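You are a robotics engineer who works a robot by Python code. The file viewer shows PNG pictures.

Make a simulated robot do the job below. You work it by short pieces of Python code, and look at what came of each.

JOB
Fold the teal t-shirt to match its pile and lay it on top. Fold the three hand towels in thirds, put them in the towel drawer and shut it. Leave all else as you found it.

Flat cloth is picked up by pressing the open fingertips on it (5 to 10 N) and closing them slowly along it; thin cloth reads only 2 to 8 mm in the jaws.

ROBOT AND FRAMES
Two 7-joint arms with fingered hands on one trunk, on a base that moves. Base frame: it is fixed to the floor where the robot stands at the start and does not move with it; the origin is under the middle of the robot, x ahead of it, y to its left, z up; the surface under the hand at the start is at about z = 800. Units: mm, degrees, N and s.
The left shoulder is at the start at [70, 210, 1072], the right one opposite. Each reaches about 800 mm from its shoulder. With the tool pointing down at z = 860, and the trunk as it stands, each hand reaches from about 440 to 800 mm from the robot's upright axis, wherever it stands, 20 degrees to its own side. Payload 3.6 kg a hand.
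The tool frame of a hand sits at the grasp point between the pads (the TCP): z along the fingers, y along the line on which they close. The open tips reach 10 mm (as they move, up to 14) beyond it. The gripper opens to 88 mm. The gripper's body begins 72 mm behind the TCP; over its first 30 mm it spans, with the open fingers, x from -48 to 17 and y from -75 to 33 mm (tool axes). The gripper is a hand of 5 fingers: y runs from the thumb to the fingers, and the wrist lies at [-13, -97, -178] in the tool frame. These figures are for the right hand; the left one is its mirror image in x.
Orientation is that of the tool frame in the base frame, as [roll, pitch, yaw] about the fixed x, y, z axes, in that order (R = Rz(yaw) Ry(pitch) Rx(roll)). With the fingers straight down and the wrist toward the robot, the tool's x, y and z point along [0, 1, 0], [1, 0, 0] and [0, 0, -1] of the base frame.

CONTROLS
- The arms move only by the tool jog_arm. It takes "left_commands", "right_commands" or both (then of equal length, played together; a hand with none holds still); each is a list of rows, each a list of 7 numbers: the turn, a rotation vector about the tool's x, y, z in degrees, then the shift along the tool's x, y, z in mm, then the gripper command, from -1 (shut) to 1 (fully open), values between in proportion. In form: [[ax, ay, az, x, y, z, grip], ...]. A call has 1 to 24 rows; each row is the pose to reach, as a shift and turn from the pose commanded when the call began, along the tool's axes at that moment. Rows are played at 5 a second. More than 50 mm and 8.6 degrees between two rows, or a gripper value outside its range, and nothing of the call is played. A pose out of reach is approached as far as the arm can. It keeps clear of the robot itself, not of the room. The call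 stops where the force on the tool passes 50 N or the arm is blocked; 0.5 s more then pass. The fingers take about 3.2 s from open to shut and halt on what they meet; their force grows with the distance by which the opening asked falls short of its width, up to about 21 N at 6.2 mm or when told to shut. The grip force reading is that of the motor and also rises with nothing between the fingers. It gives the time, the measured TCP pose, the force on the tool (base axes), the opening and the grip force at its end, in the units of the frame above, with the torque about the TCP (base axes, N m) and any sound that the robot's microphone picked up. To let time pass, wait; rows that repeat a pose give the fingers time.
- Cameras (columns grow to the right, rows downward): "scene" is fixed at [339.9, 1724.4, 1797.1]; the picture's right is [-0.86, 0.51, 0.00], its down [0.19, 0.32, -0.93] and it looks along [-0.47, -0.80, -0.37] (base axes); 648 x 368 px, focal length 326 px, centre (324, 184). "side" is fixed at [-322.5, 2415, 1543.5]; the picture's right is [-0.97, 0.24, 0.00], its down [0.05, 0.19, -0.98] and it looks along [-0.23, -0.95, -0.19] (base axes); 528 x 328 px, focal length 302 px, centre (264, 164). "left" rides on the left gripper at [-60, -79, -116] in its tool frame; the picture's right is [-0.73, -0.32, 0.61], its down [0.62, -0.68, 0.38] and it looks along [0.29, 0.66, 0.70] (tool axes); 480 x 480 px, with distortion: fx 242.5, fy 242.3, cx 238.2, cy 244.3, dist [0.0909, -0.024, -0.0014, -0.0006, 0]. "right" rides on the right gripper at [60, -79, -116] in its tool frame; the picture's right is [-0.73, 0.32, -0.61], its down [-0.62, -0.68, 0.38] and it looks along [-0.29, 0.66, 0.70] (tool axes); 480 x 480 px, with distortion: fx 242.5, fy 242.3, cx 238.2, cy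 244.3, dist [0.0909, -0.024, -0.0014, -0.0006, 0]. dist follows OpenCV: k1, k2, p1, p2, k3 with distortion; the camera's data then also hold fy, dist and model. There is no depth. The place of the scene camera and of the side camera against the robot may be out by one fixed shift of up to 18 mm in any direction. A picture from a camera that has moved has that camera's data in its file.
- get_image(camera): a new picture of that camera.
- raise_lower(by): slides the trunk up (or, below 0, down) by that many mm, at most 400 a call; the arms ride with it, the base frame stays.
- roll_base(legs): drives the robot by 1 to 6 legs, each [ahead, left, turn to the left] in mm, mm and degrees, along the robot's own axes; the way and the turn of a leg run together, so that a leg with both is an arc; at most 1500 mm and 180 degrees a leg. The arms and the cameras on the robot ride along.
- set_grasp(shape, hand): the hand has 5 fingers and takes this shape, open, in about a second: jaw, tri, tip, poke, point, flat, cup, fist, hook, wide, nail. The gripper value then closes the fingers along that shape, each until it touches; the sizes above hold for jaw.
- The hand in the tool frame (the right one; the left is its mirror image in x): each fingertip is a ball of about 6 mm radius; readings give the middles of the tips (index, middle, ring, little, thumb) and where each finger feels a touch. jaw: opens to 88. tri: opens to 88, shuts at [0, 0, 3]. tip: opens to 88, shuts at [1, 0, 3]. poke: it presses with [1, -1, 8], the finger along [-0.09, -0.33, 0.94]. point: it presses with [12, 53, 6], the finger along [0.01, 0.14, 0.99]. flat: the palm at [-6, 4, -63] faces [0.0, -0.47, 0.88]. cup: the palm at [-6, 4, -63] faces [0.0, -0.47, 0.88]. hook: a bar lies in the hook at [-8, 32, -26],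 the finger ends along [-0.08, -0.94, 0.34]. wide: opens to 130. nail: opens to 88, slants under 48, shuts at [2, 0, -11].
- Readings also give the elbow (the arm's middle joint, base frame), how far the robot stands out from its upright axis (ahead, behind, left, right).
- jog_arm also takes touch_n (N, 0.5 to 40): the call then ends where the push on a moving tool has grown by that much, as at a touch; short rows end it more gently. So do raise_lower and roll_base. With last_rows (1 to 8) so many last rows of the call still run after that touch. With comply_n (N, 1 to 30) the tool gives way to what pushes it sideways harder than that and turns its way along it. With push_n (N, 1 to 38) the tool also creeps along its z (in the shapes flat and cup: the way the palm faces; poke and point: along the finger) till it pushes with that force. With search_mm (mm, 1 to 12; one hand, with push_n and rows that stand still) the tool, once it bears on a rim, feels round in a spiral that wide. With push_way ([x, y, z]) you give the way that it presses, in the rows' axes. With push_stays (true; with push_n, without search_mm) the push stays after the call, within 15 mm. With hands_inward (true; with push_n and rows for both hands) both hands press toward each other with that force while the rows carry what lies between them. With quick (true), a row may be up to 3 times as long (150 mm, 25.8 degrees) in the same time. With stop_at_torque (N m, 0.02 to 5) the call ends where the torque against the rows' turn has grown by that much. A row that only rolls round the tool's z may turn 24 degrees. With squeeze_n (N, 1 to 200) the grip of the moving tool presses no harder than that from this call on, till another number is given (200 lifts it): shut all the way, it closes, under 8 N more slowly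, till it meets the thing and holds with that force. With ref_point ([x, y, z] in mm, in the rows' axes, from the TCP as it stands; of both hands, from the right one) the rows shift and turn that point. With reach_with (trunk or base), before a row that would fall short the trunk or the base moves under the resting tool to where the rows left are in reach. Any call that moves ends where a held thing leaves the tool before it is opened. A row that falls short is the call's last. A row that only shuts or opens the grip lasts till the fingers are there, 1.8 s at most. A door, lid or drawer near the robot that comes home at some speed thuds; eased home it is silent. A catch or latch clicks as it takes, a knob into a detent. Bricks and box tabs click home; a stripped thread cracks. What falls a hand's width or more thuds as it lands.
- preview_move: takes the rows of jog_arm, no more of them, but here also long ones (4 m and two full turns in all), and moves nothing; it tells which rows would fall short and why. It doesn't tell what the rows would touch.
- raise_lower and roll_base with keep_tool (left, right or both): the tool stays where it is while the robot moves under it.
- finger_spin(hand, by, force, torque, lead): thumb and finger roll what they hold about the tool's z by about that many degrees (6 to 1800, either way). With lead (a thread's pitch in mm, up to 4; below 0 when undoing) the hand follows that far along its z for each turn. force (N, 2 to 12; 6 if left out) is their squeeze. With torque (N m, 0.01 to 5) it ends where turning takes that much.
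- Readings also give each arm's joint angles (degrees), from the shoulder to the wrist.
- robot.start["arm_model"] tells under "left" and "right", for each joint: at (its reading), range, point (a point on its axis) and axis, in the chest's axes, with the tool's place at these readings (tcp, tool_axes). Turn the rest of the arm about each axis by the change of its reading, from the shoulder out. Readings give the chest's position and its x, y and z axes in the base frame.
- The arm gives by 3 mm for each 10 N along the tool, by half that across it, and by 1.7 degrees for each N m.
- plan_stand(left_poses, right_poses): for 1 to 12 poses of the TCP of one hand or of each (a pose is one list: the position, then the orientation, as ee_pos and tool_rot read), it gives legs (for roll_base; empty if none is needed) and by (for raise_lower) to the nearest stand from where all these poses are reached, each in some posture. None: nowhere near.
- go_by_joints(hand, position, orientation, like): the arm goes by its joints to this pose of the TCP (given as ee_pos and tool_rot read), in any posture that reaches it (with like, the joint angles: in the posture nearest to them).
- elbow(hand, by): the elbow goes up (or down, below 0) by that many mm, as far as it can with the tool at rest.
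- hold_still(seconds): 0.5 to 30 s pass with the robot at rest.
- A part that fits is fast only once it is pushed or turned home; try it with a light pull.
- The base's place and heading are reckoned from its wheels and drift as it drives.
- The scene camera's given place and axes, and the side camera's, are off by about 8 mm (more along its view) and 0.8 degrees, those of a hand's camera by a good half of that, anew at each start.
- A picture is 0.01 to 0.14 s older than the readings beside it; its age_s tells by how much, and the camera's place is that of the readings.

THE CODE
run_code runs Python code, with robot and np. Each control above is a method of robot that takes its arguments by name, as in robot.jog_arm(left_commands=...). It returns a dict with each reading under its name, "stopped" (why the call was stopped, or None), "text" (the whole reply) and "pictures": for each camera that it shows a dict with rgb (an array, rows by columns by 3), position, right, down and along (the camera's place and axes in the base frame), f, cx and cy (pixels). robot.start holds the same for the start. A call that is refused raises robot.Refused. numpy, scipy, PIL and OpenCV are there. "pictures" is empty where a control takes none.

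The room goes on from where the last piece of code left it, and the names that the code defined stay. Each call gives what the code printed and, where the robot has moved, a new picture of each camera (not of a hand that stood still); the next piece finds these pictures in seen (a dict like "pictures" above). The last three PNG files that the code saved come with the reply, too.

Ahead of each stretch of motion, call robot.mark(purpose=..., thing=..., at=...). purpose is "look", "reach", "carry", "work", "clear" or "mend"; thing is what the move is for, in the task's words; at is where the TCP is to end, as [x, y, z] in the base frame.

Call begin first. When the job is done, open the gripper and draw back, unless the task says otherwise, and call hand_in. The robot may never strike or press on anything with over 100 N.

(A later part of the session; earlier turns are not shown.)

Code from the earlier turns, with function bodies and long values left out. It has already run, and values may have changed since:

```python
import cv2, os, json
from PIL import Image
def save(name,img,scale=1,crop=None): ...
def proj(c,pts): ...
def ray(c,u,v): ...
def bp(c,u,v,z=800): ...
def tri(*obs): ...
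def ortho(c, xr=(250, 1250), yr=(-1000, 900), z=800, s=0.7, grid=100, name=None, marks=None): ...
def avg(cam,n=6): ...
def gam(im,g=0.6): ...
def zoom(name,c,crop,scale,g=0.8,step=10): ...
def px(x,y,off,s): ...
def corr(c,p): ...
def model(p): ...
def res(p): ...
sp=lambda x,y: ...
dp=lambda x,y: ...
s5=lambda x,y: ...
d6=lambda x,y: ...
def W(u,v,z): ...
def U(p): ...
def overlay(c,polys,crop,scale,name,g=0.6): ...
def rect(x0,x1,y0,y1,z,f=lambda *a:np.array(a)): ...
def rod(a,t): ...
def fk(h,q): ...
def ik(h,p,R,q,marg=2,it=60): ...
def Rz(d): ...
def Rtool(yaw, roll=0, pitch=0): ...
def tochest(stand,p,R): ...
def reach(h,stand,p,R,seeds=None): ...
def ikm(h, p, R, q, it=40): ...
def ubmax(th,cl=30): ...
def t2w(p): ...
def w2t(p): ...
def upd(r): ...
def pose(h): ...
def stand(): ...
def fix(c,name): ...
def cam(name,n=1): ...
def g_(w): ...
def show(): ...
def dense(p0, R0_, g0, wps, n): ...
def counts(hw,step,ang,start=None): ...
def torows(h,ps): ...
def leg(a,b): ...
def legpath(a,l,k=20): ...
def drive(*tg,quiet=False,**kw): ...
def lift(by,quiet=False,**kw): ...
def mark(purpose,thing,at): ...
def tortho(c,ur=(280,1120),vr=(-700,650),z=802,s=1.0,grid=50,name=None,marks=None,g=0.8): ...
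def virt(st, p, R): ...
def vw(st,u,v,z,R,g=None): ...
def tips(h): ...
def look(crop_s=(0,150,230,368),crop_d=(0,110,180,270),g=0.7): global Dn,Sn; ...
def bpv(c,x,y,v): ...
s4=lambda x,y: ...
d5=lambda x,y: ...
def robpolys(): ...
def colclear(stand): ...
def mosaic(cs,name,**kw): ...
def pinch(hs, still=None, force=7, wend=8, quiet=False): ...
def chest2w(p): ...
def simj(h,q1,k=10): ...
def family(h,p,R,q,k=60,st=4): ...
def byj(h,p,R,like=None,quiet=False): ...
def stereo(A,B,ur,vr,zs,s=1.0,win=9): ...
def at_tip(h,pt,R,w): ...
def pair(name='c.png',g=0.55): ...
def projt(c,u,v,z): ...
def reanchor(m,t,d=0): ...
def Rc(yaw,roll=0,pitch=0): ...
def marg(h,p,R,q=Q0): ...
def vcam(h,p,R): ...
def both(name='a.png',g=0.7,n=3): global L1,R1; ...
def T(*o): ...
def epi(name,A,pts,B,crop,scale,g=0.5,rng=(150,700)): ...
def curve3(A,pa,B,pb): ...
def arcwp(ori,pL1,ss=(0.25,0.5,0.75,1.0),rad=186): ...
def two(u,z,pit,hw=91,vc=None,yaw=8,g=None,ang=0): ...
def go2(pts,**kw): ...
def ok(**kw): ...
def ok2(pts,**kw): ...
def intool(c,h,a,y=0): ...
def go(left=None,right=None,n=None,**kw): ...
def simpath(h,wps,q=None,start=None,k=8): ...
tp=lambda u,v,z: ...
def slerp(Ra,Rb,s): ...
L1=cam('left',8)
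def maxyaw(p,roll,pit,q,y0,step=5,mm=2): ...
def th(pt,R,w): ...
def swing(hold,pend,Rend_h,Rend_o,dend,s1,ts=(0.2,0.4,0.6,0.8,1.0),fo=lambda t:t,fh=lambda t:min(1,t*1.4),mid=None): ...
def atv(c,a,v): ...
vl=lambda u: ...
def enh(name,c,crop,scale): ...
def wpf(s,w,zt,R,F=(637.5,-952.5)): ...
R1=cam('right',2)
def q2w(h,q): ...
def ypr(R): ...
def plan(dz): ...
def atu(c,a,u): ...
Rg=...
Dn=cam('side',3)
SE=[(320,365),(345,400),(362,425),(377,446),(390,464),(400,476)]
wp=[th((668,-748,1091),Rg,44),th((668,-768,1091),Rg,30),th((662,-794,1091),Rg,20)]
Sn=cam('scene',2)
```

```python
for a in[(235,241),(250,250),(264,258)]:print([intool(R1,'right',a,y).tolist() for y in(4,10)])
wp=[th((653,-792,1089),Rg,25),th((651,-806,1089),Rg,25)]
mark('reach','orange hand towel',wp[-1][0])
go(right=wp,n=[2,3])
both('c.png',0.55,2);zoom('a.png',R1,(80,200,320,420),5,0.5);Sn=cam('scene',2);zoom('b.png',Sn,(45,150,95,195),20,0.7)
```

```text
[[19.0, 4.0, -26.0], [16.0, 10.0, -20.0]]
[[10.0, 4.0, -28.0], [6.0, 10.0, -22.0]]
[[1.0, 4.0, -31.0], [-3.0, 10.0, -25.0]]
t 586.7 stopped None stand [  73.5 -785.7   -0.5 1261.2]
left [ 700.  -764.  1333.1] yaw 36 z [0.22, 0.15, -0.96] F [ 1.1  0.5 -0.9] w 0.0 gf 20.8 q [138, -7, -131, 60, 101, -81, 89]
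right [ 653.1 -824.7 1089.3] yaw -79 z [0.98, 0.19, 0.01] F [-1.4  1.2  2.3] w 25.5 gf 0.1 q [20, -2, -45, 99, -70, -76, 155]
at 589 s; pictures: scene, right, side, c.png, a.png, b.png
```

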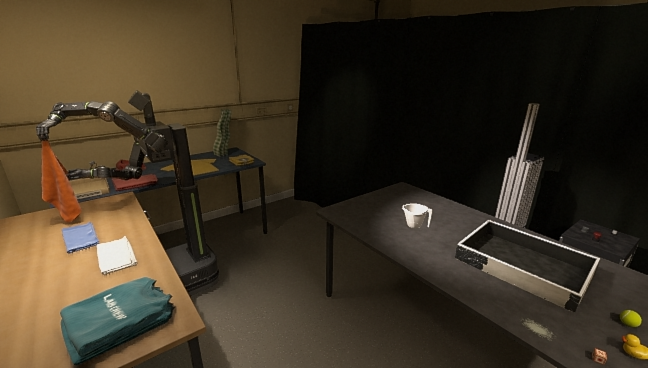

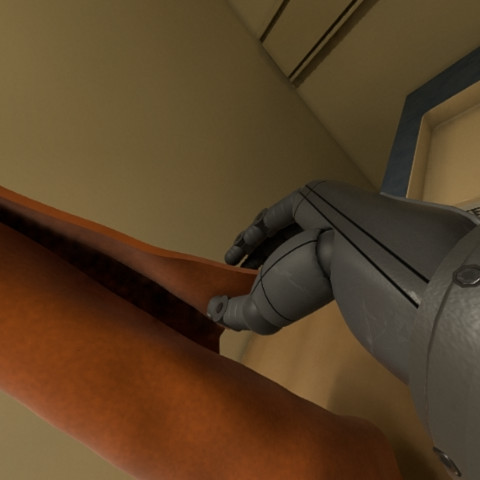

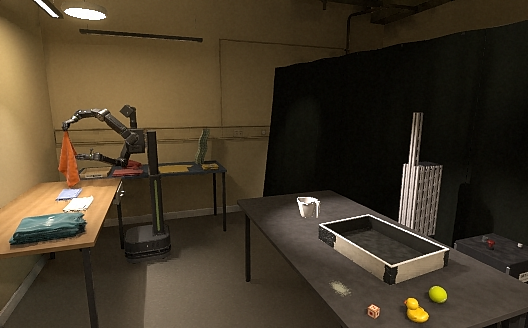

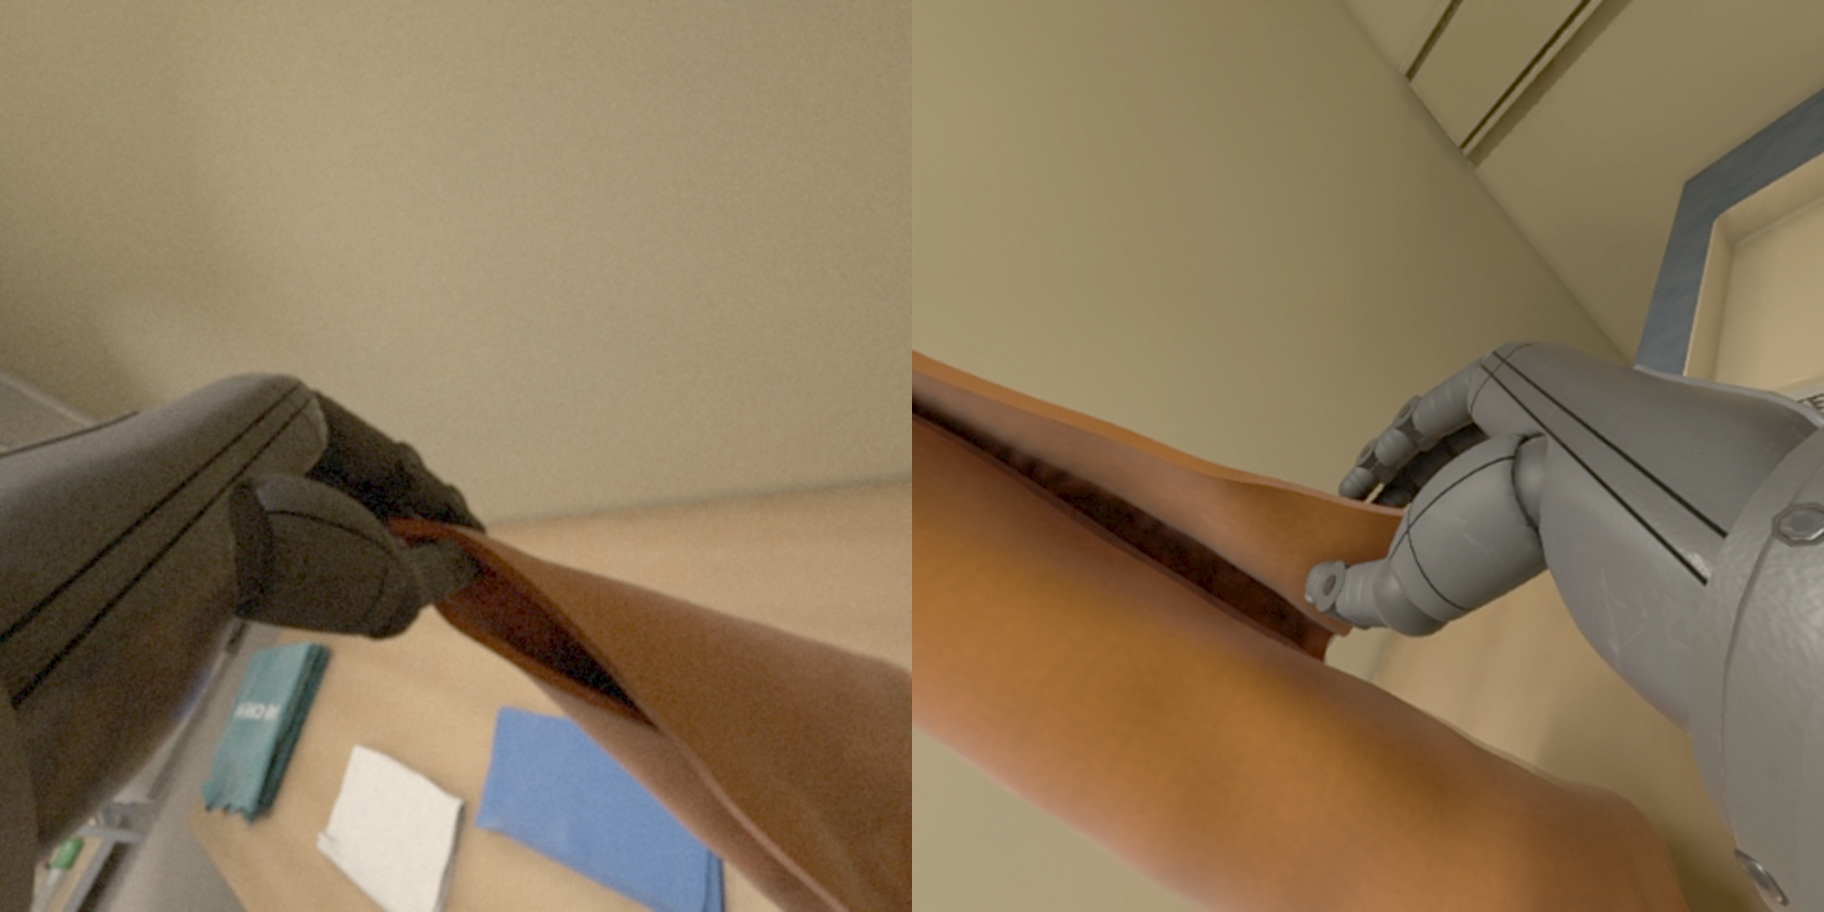

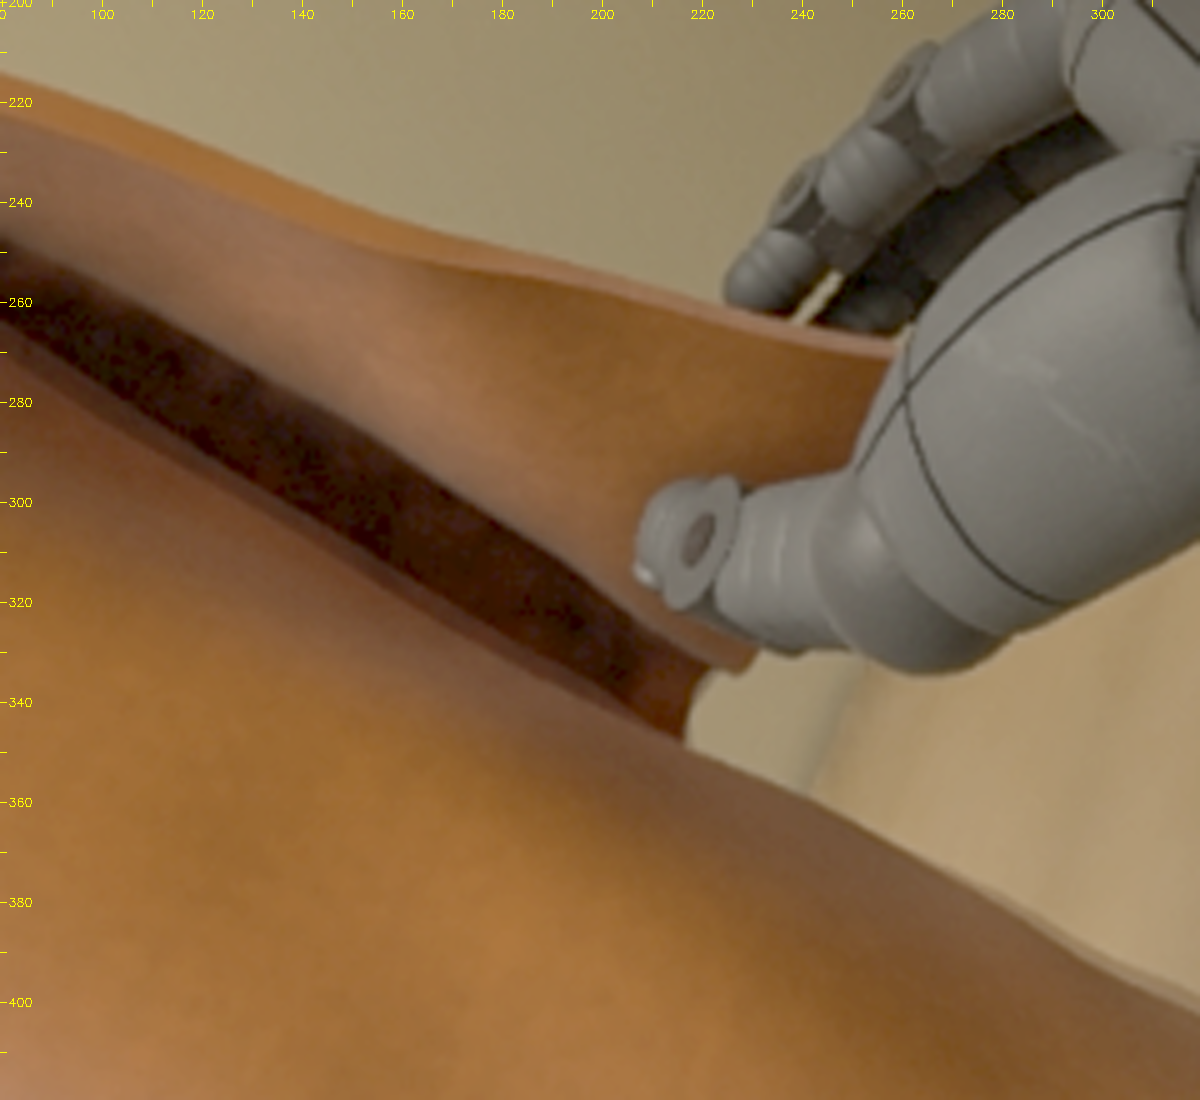

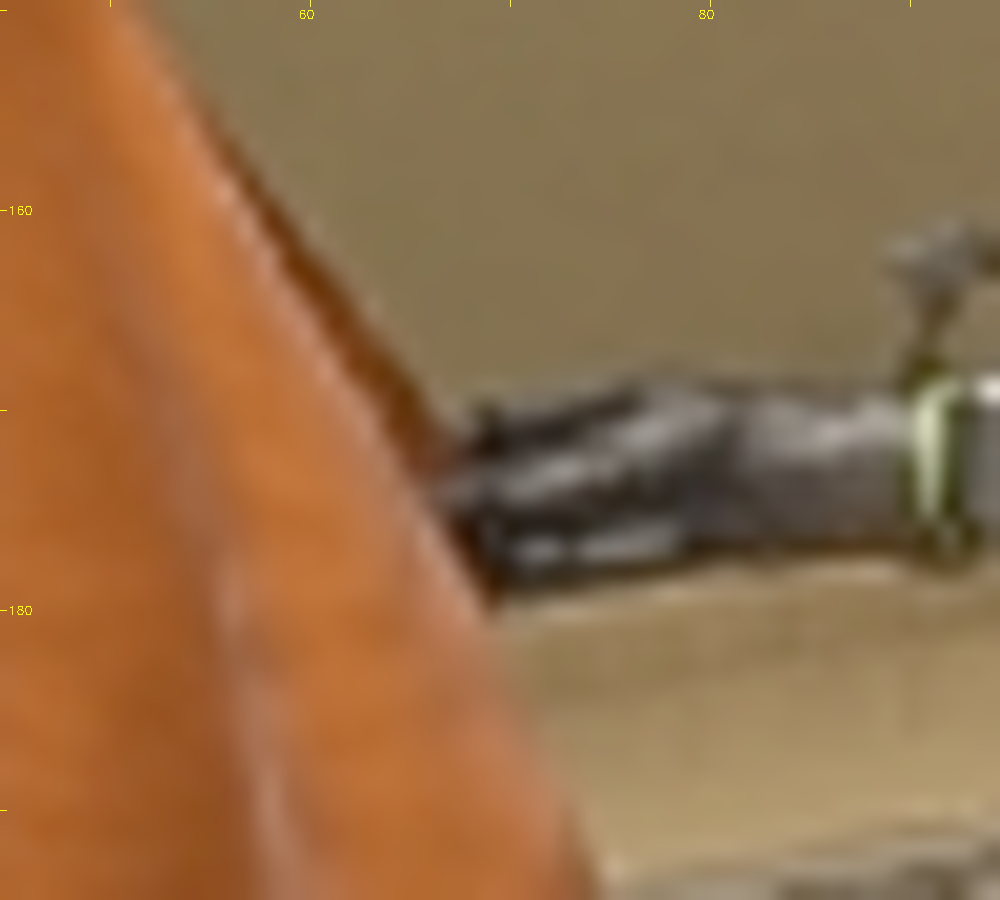

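```python
p,R=pose('right')
mark('reach','orange hand towel',p)
go(right=[(p+R@np.array([1,-3,3.]),None,g_(12)),(None,None,-1),(None,None,-1)],n=[3,1,3])
both('c.png',0.55,1)
vc=-808
wp=swing('left',W(740,vc+119,1335),Rtool(0,0,-20),Rtool(0,0,-20),W(0,-1,0),238)
seq=[(-45,80,0),(-15,66,0),(8,45,-8),(10,20,-15),(0,0,-20)]
w2=dict(left=wp['left'],right=[(a[0],Rtool(*s),None) for a,s in zip(wp['right'],seq)])
print(np.linalg.norm(pose('left')[0]-pose('right')[0]))
for a,b in zip(w2['left'],w2['right']):print(U(a[0]).round(),U(b[0]).round())
simpath('right',w2['right']);print(ok(**w2))
```

```text
t 591.8 stopped None stand [  73.5 -785.7   -0.5 1261.4]
left [ 700.2 -764.  1332.9] yaw 36 z [0.22, 0.15, -0.96] F [ 1.2  0.6 -1. ] w 0.0 gf 21.2 q [138, -7, -131, 61, 101, -81, 89]
right [ 655.5 -821.7 1090. ] yaw -79 z [0.98, 0.19, 0.01] F [-1.6  1.   2.7] w 5.0 gf 21.2 q [22, -1, -46, 98, -69, -78, 156]
253.61488520983946
[ 708. -749. 1333.] [ 668. -869. 1117.]
[ 716. -734. 1334.] [ 684. -905. 1158.]
[ 724. -719. 1334.] [ 701. -929. 1211.]
[ 732. -704. 1335.] [ 720. -936. 1272.]
[ 740. -689. 1335.] [ 740. -927. 1335.]
0 [ 27.  27. -38. 116. -14. -54. 132.] err 0 m 27
1 [ 58.  52. -56. 105.  57. -32.  92.] err 0 m 39
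2 [ 77.  48. -60.  89.  88. -50.  46.] err 0 m 31
3 [ 92.  42. -66.  86.  73. -63.  44.] err 0 m 18
4 [105.  31. -74.  80.  56. -76.  48.] err 0 m 5
True
at 594 s; pictures: scene, right, side, c.png
```

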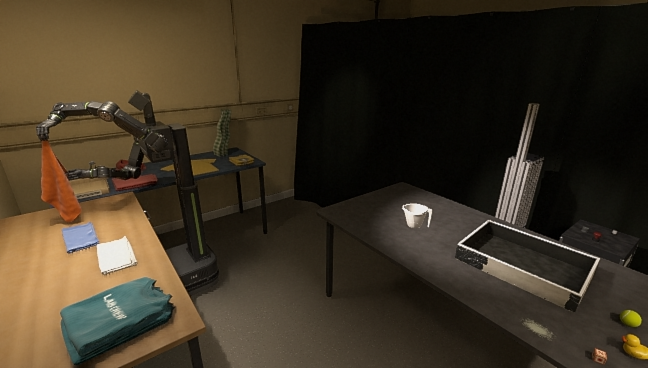

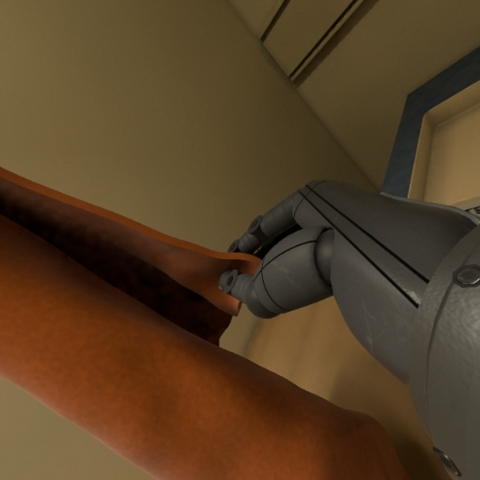

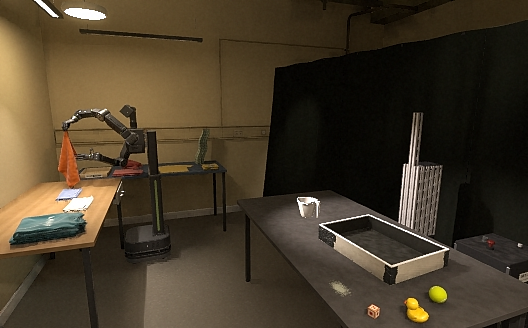

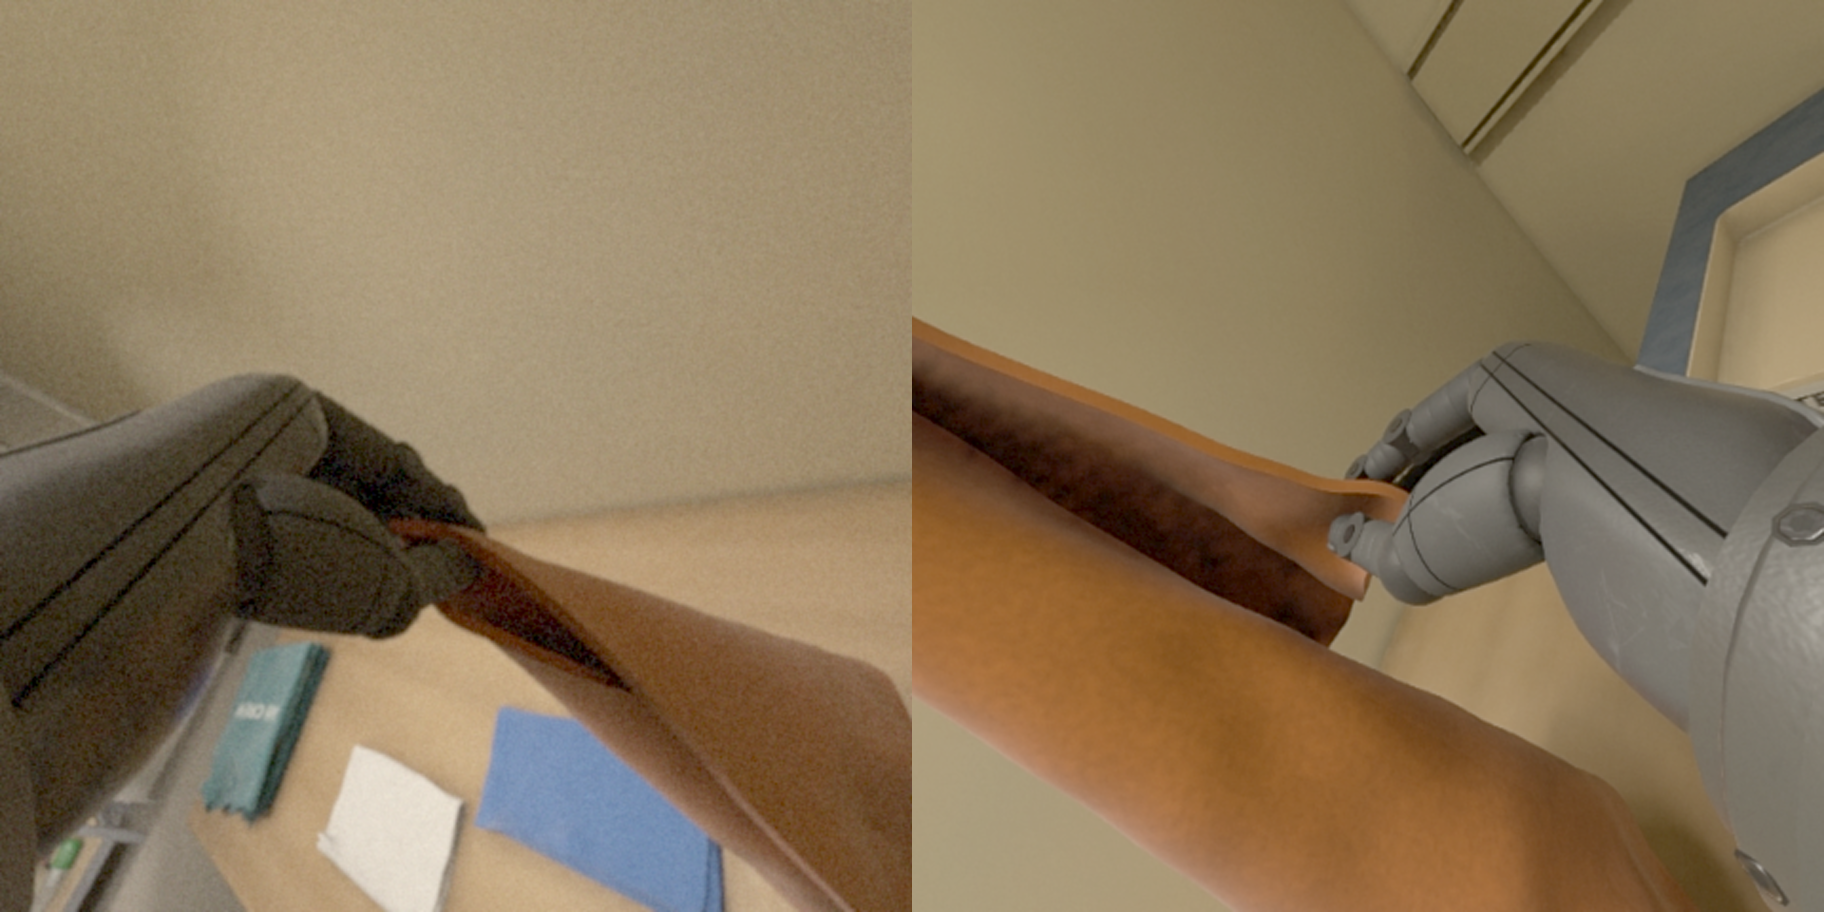

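```python
vc=-810;ub=stand()[0]
wp=swing('left',W(745,vc+123,1335),Rtool(0,0,-20),Rtool(0,0,-20),W(0,-1,0),246)
w2=dict(left=wp['left'],right=[(a[0],Rtool(*s),None) for a,s in zip(wp['right'],seq)])
e=two(ub+768,1332,-32,124,vc,0)
w2['left'].append(e[0]);w2['right'].append(e[1])
mark('work','orange hand towel',e[1][0])
if ok(**w2):
    go(**w2,n=[5,5,5,5,4,9])
    both('c.png',0.55,1);look(crop_s=(0,110,150,270),crop_d=(20,110,150,215))
```

```text
t 602.9 stopped None stand [  73.5 -785.7   -0.5 1261.6]
left [ 842.  -686.7 1332. ] yaw -0 z [0.53, 0.0, -0.85] F [ 1.4  0.3 -0.5] w 0.0 gf 21.3 q [122, 15, -120, 58, 71, -41, 62]
right [ 841.2 -934.1 1331.7] yaw 0 z [0.53, -0.0, -0.85] F [-0.3  0.1 -0.8] w 4.6 gf 20.8 q [104, 24, -80, 61, 48, -55, 46]
at 605 s; pictures: scene, right, left, side, c.png, a.png, b.png
```

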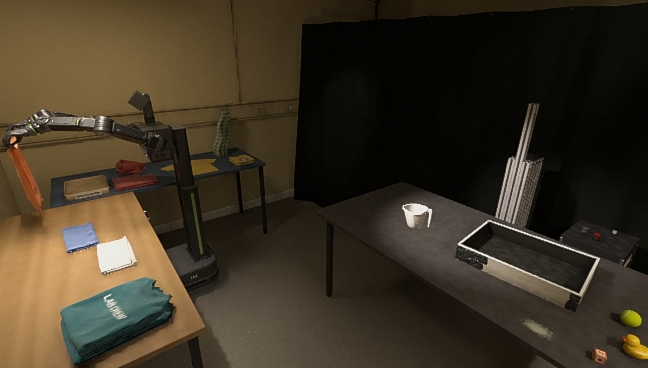

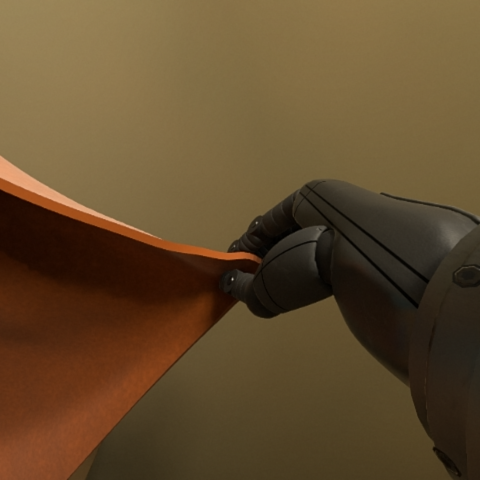

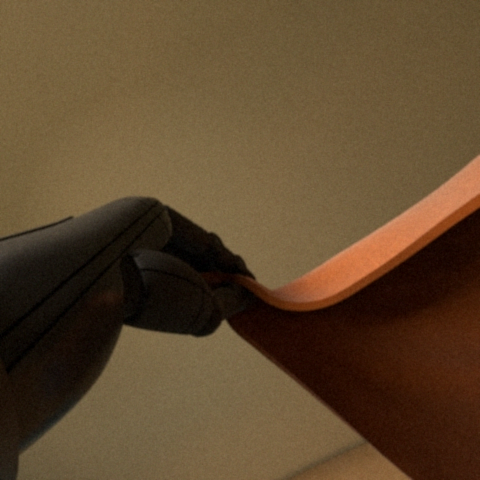

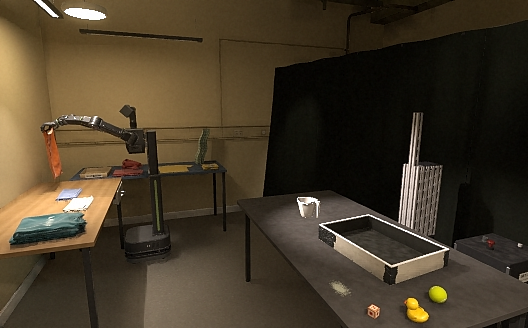

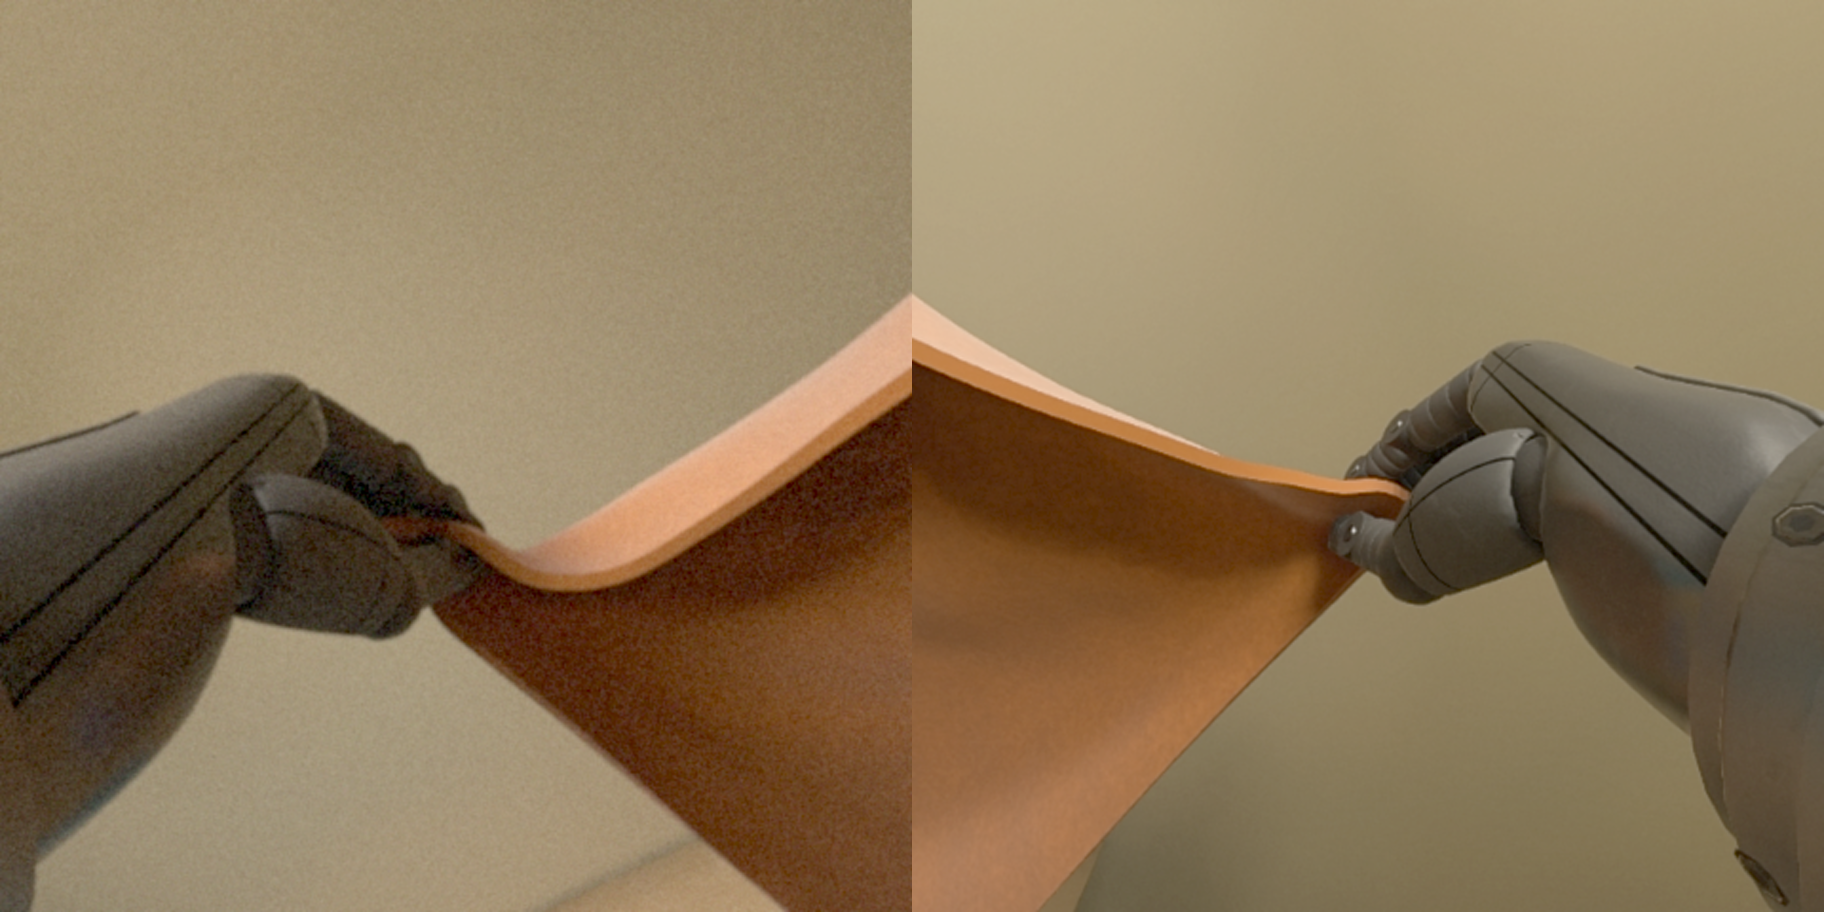

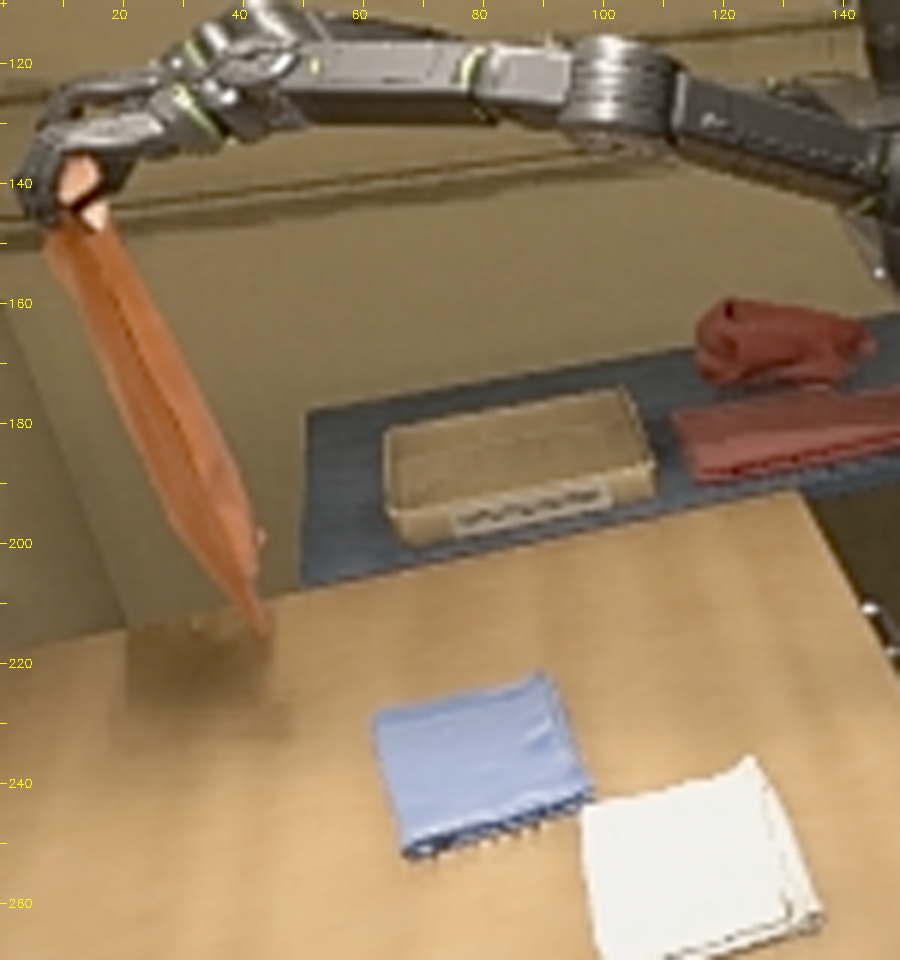

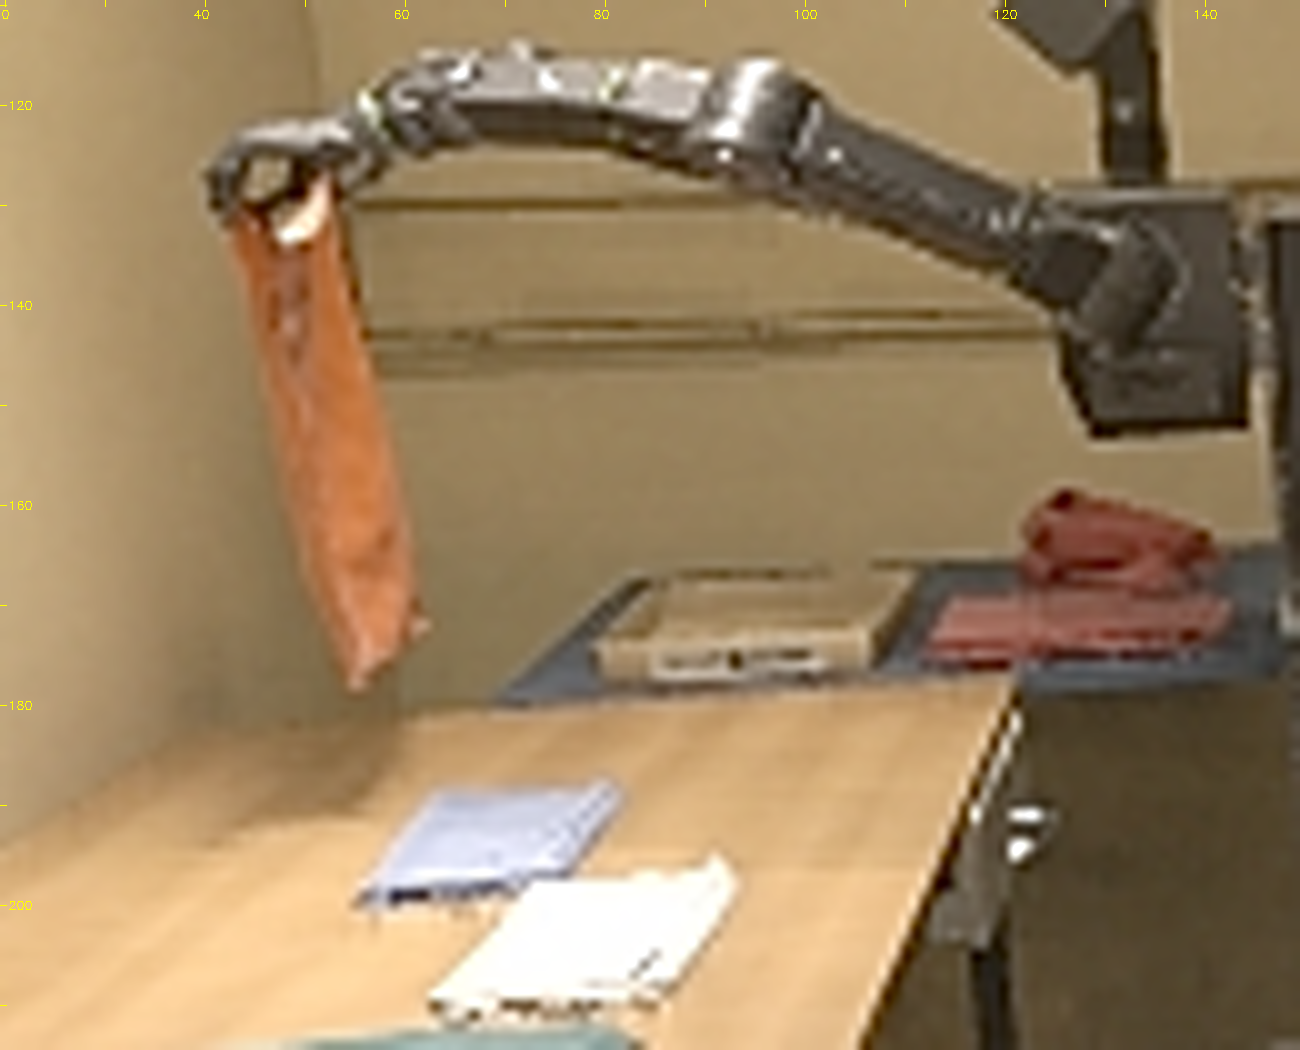

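```python
print('hang',atv(Sn,(44,214.5),-665),atv(Dn,(55.5,178),-665))
HW=128.5
mark('work','orange hand towel',two(ub+768,1292,-32,HW,vc,0)[0][0])
go2([two(ub+768,1332,-32,HW,vc,0)],n=[2]);lift(-42,quiet=True)
ims=[]
for i in range(4):
    upd(robot.hold_still(seconds=0.5 if i else 2));c=cam('side',1);ims.append(cv2.resize(gam(c['rgb'],0.7)[120:200,30:75],None,fx=9,fy=9,interpolation=cv2.INTER_CUBIC))
Image.fromarray(np.hstack(ims)).save('a.png');both('c.png',0.55,1);show()
```

```text
hang [ 810. -665.  915.] [ 804. -665.  916.]
t 607.0 stopped None stand [  73.5 -785.7   -0.5 1261.6]
left [ 841.2 -681.5 1331.5] yaw -0 z [0.53, 0.0, -0.85] F [ 1.3 -0.3 -0.3] w 0.0 gf 21.0 q [123, 16, -120, 60, 70, -41, 63]
right [ 842.  -938.4 1332.1] yaw 0 z [0.53, -0.0, -0.85] F [-0.4  1.1 -0.8] w 4.6 gf 21.4 q [104, 24, -80, 61, 49, -55, 45]
t 612.0 stopped None stand [  73.5 -785.7   -0.5 1218.6]
left [ 841.3 -681.5 1289.8] yaw -0 z [0.53, -0.0, -0.85] F [ 1.6 -0.2 -0.9] w 0.0 gf 20.9 q [123, 16, -121, 59, 71, -40, 63]
right [ 841.4 -938.9 1290.8] yaw 0 z [0.53, -0.0, -0.85] F [-0.3  1.1 -0.5] w 4.5 gf 20.9 q [104, 24, -81, 61, 50, -54, 45]
at 612 s; pictures: scene, right, left, side, a.png, c.png
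```

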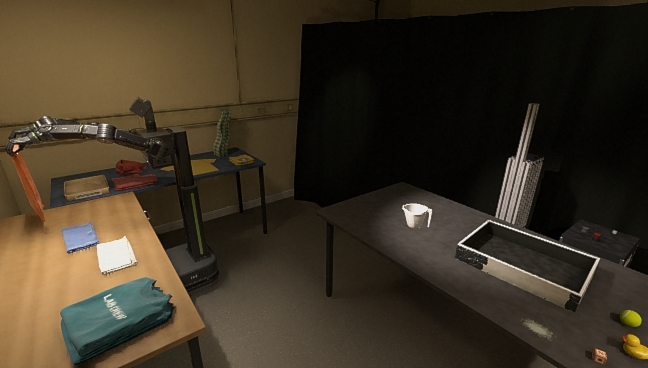

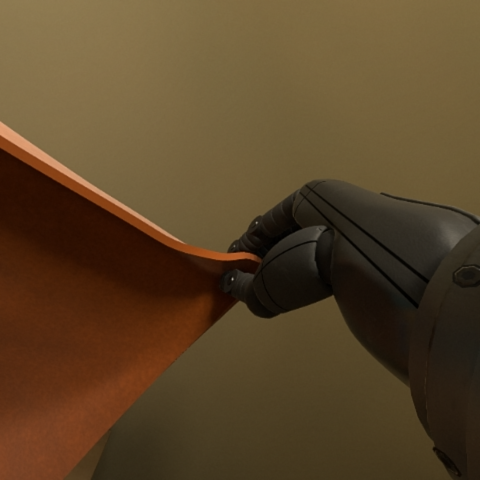

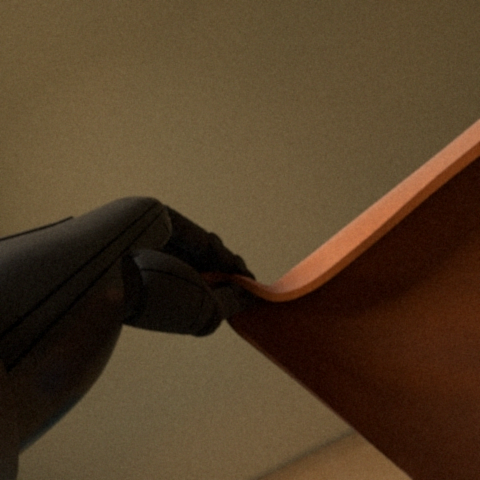

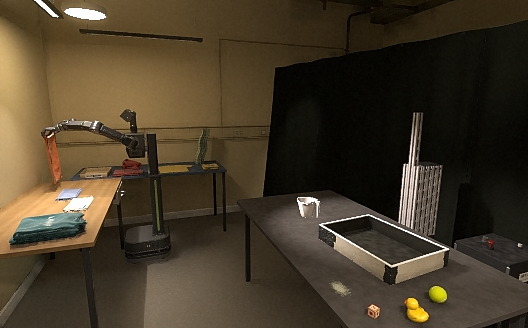

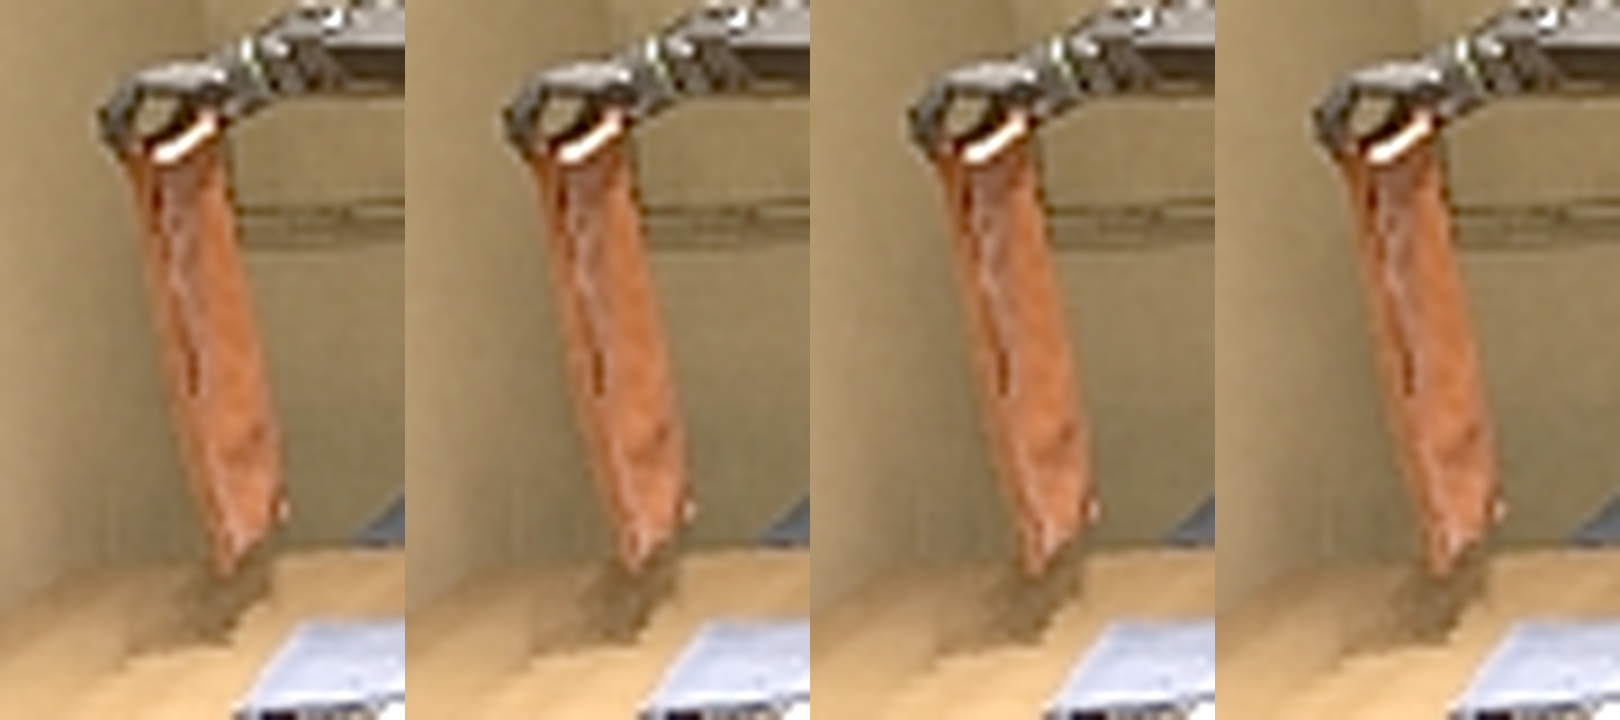

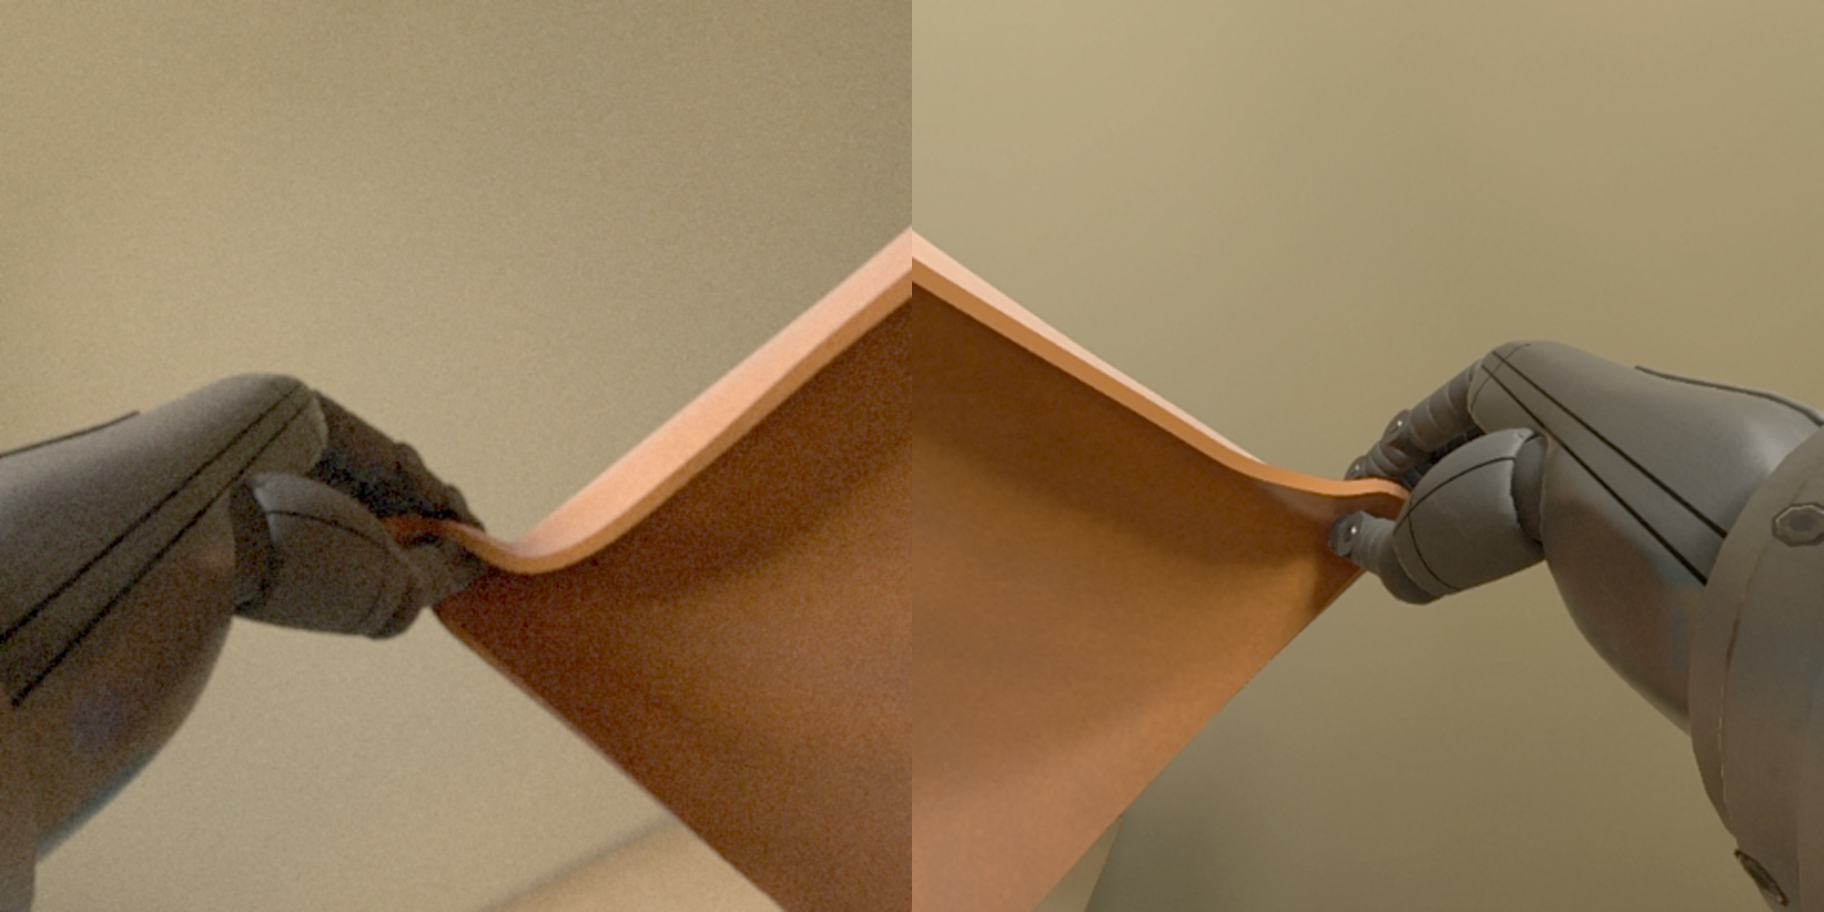

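```python
import inspect
print(ub,vc,HW)
look()
```

```text
73.47266481592477 -810 128.5
at 612 s; pictures: a.png, b.png
```

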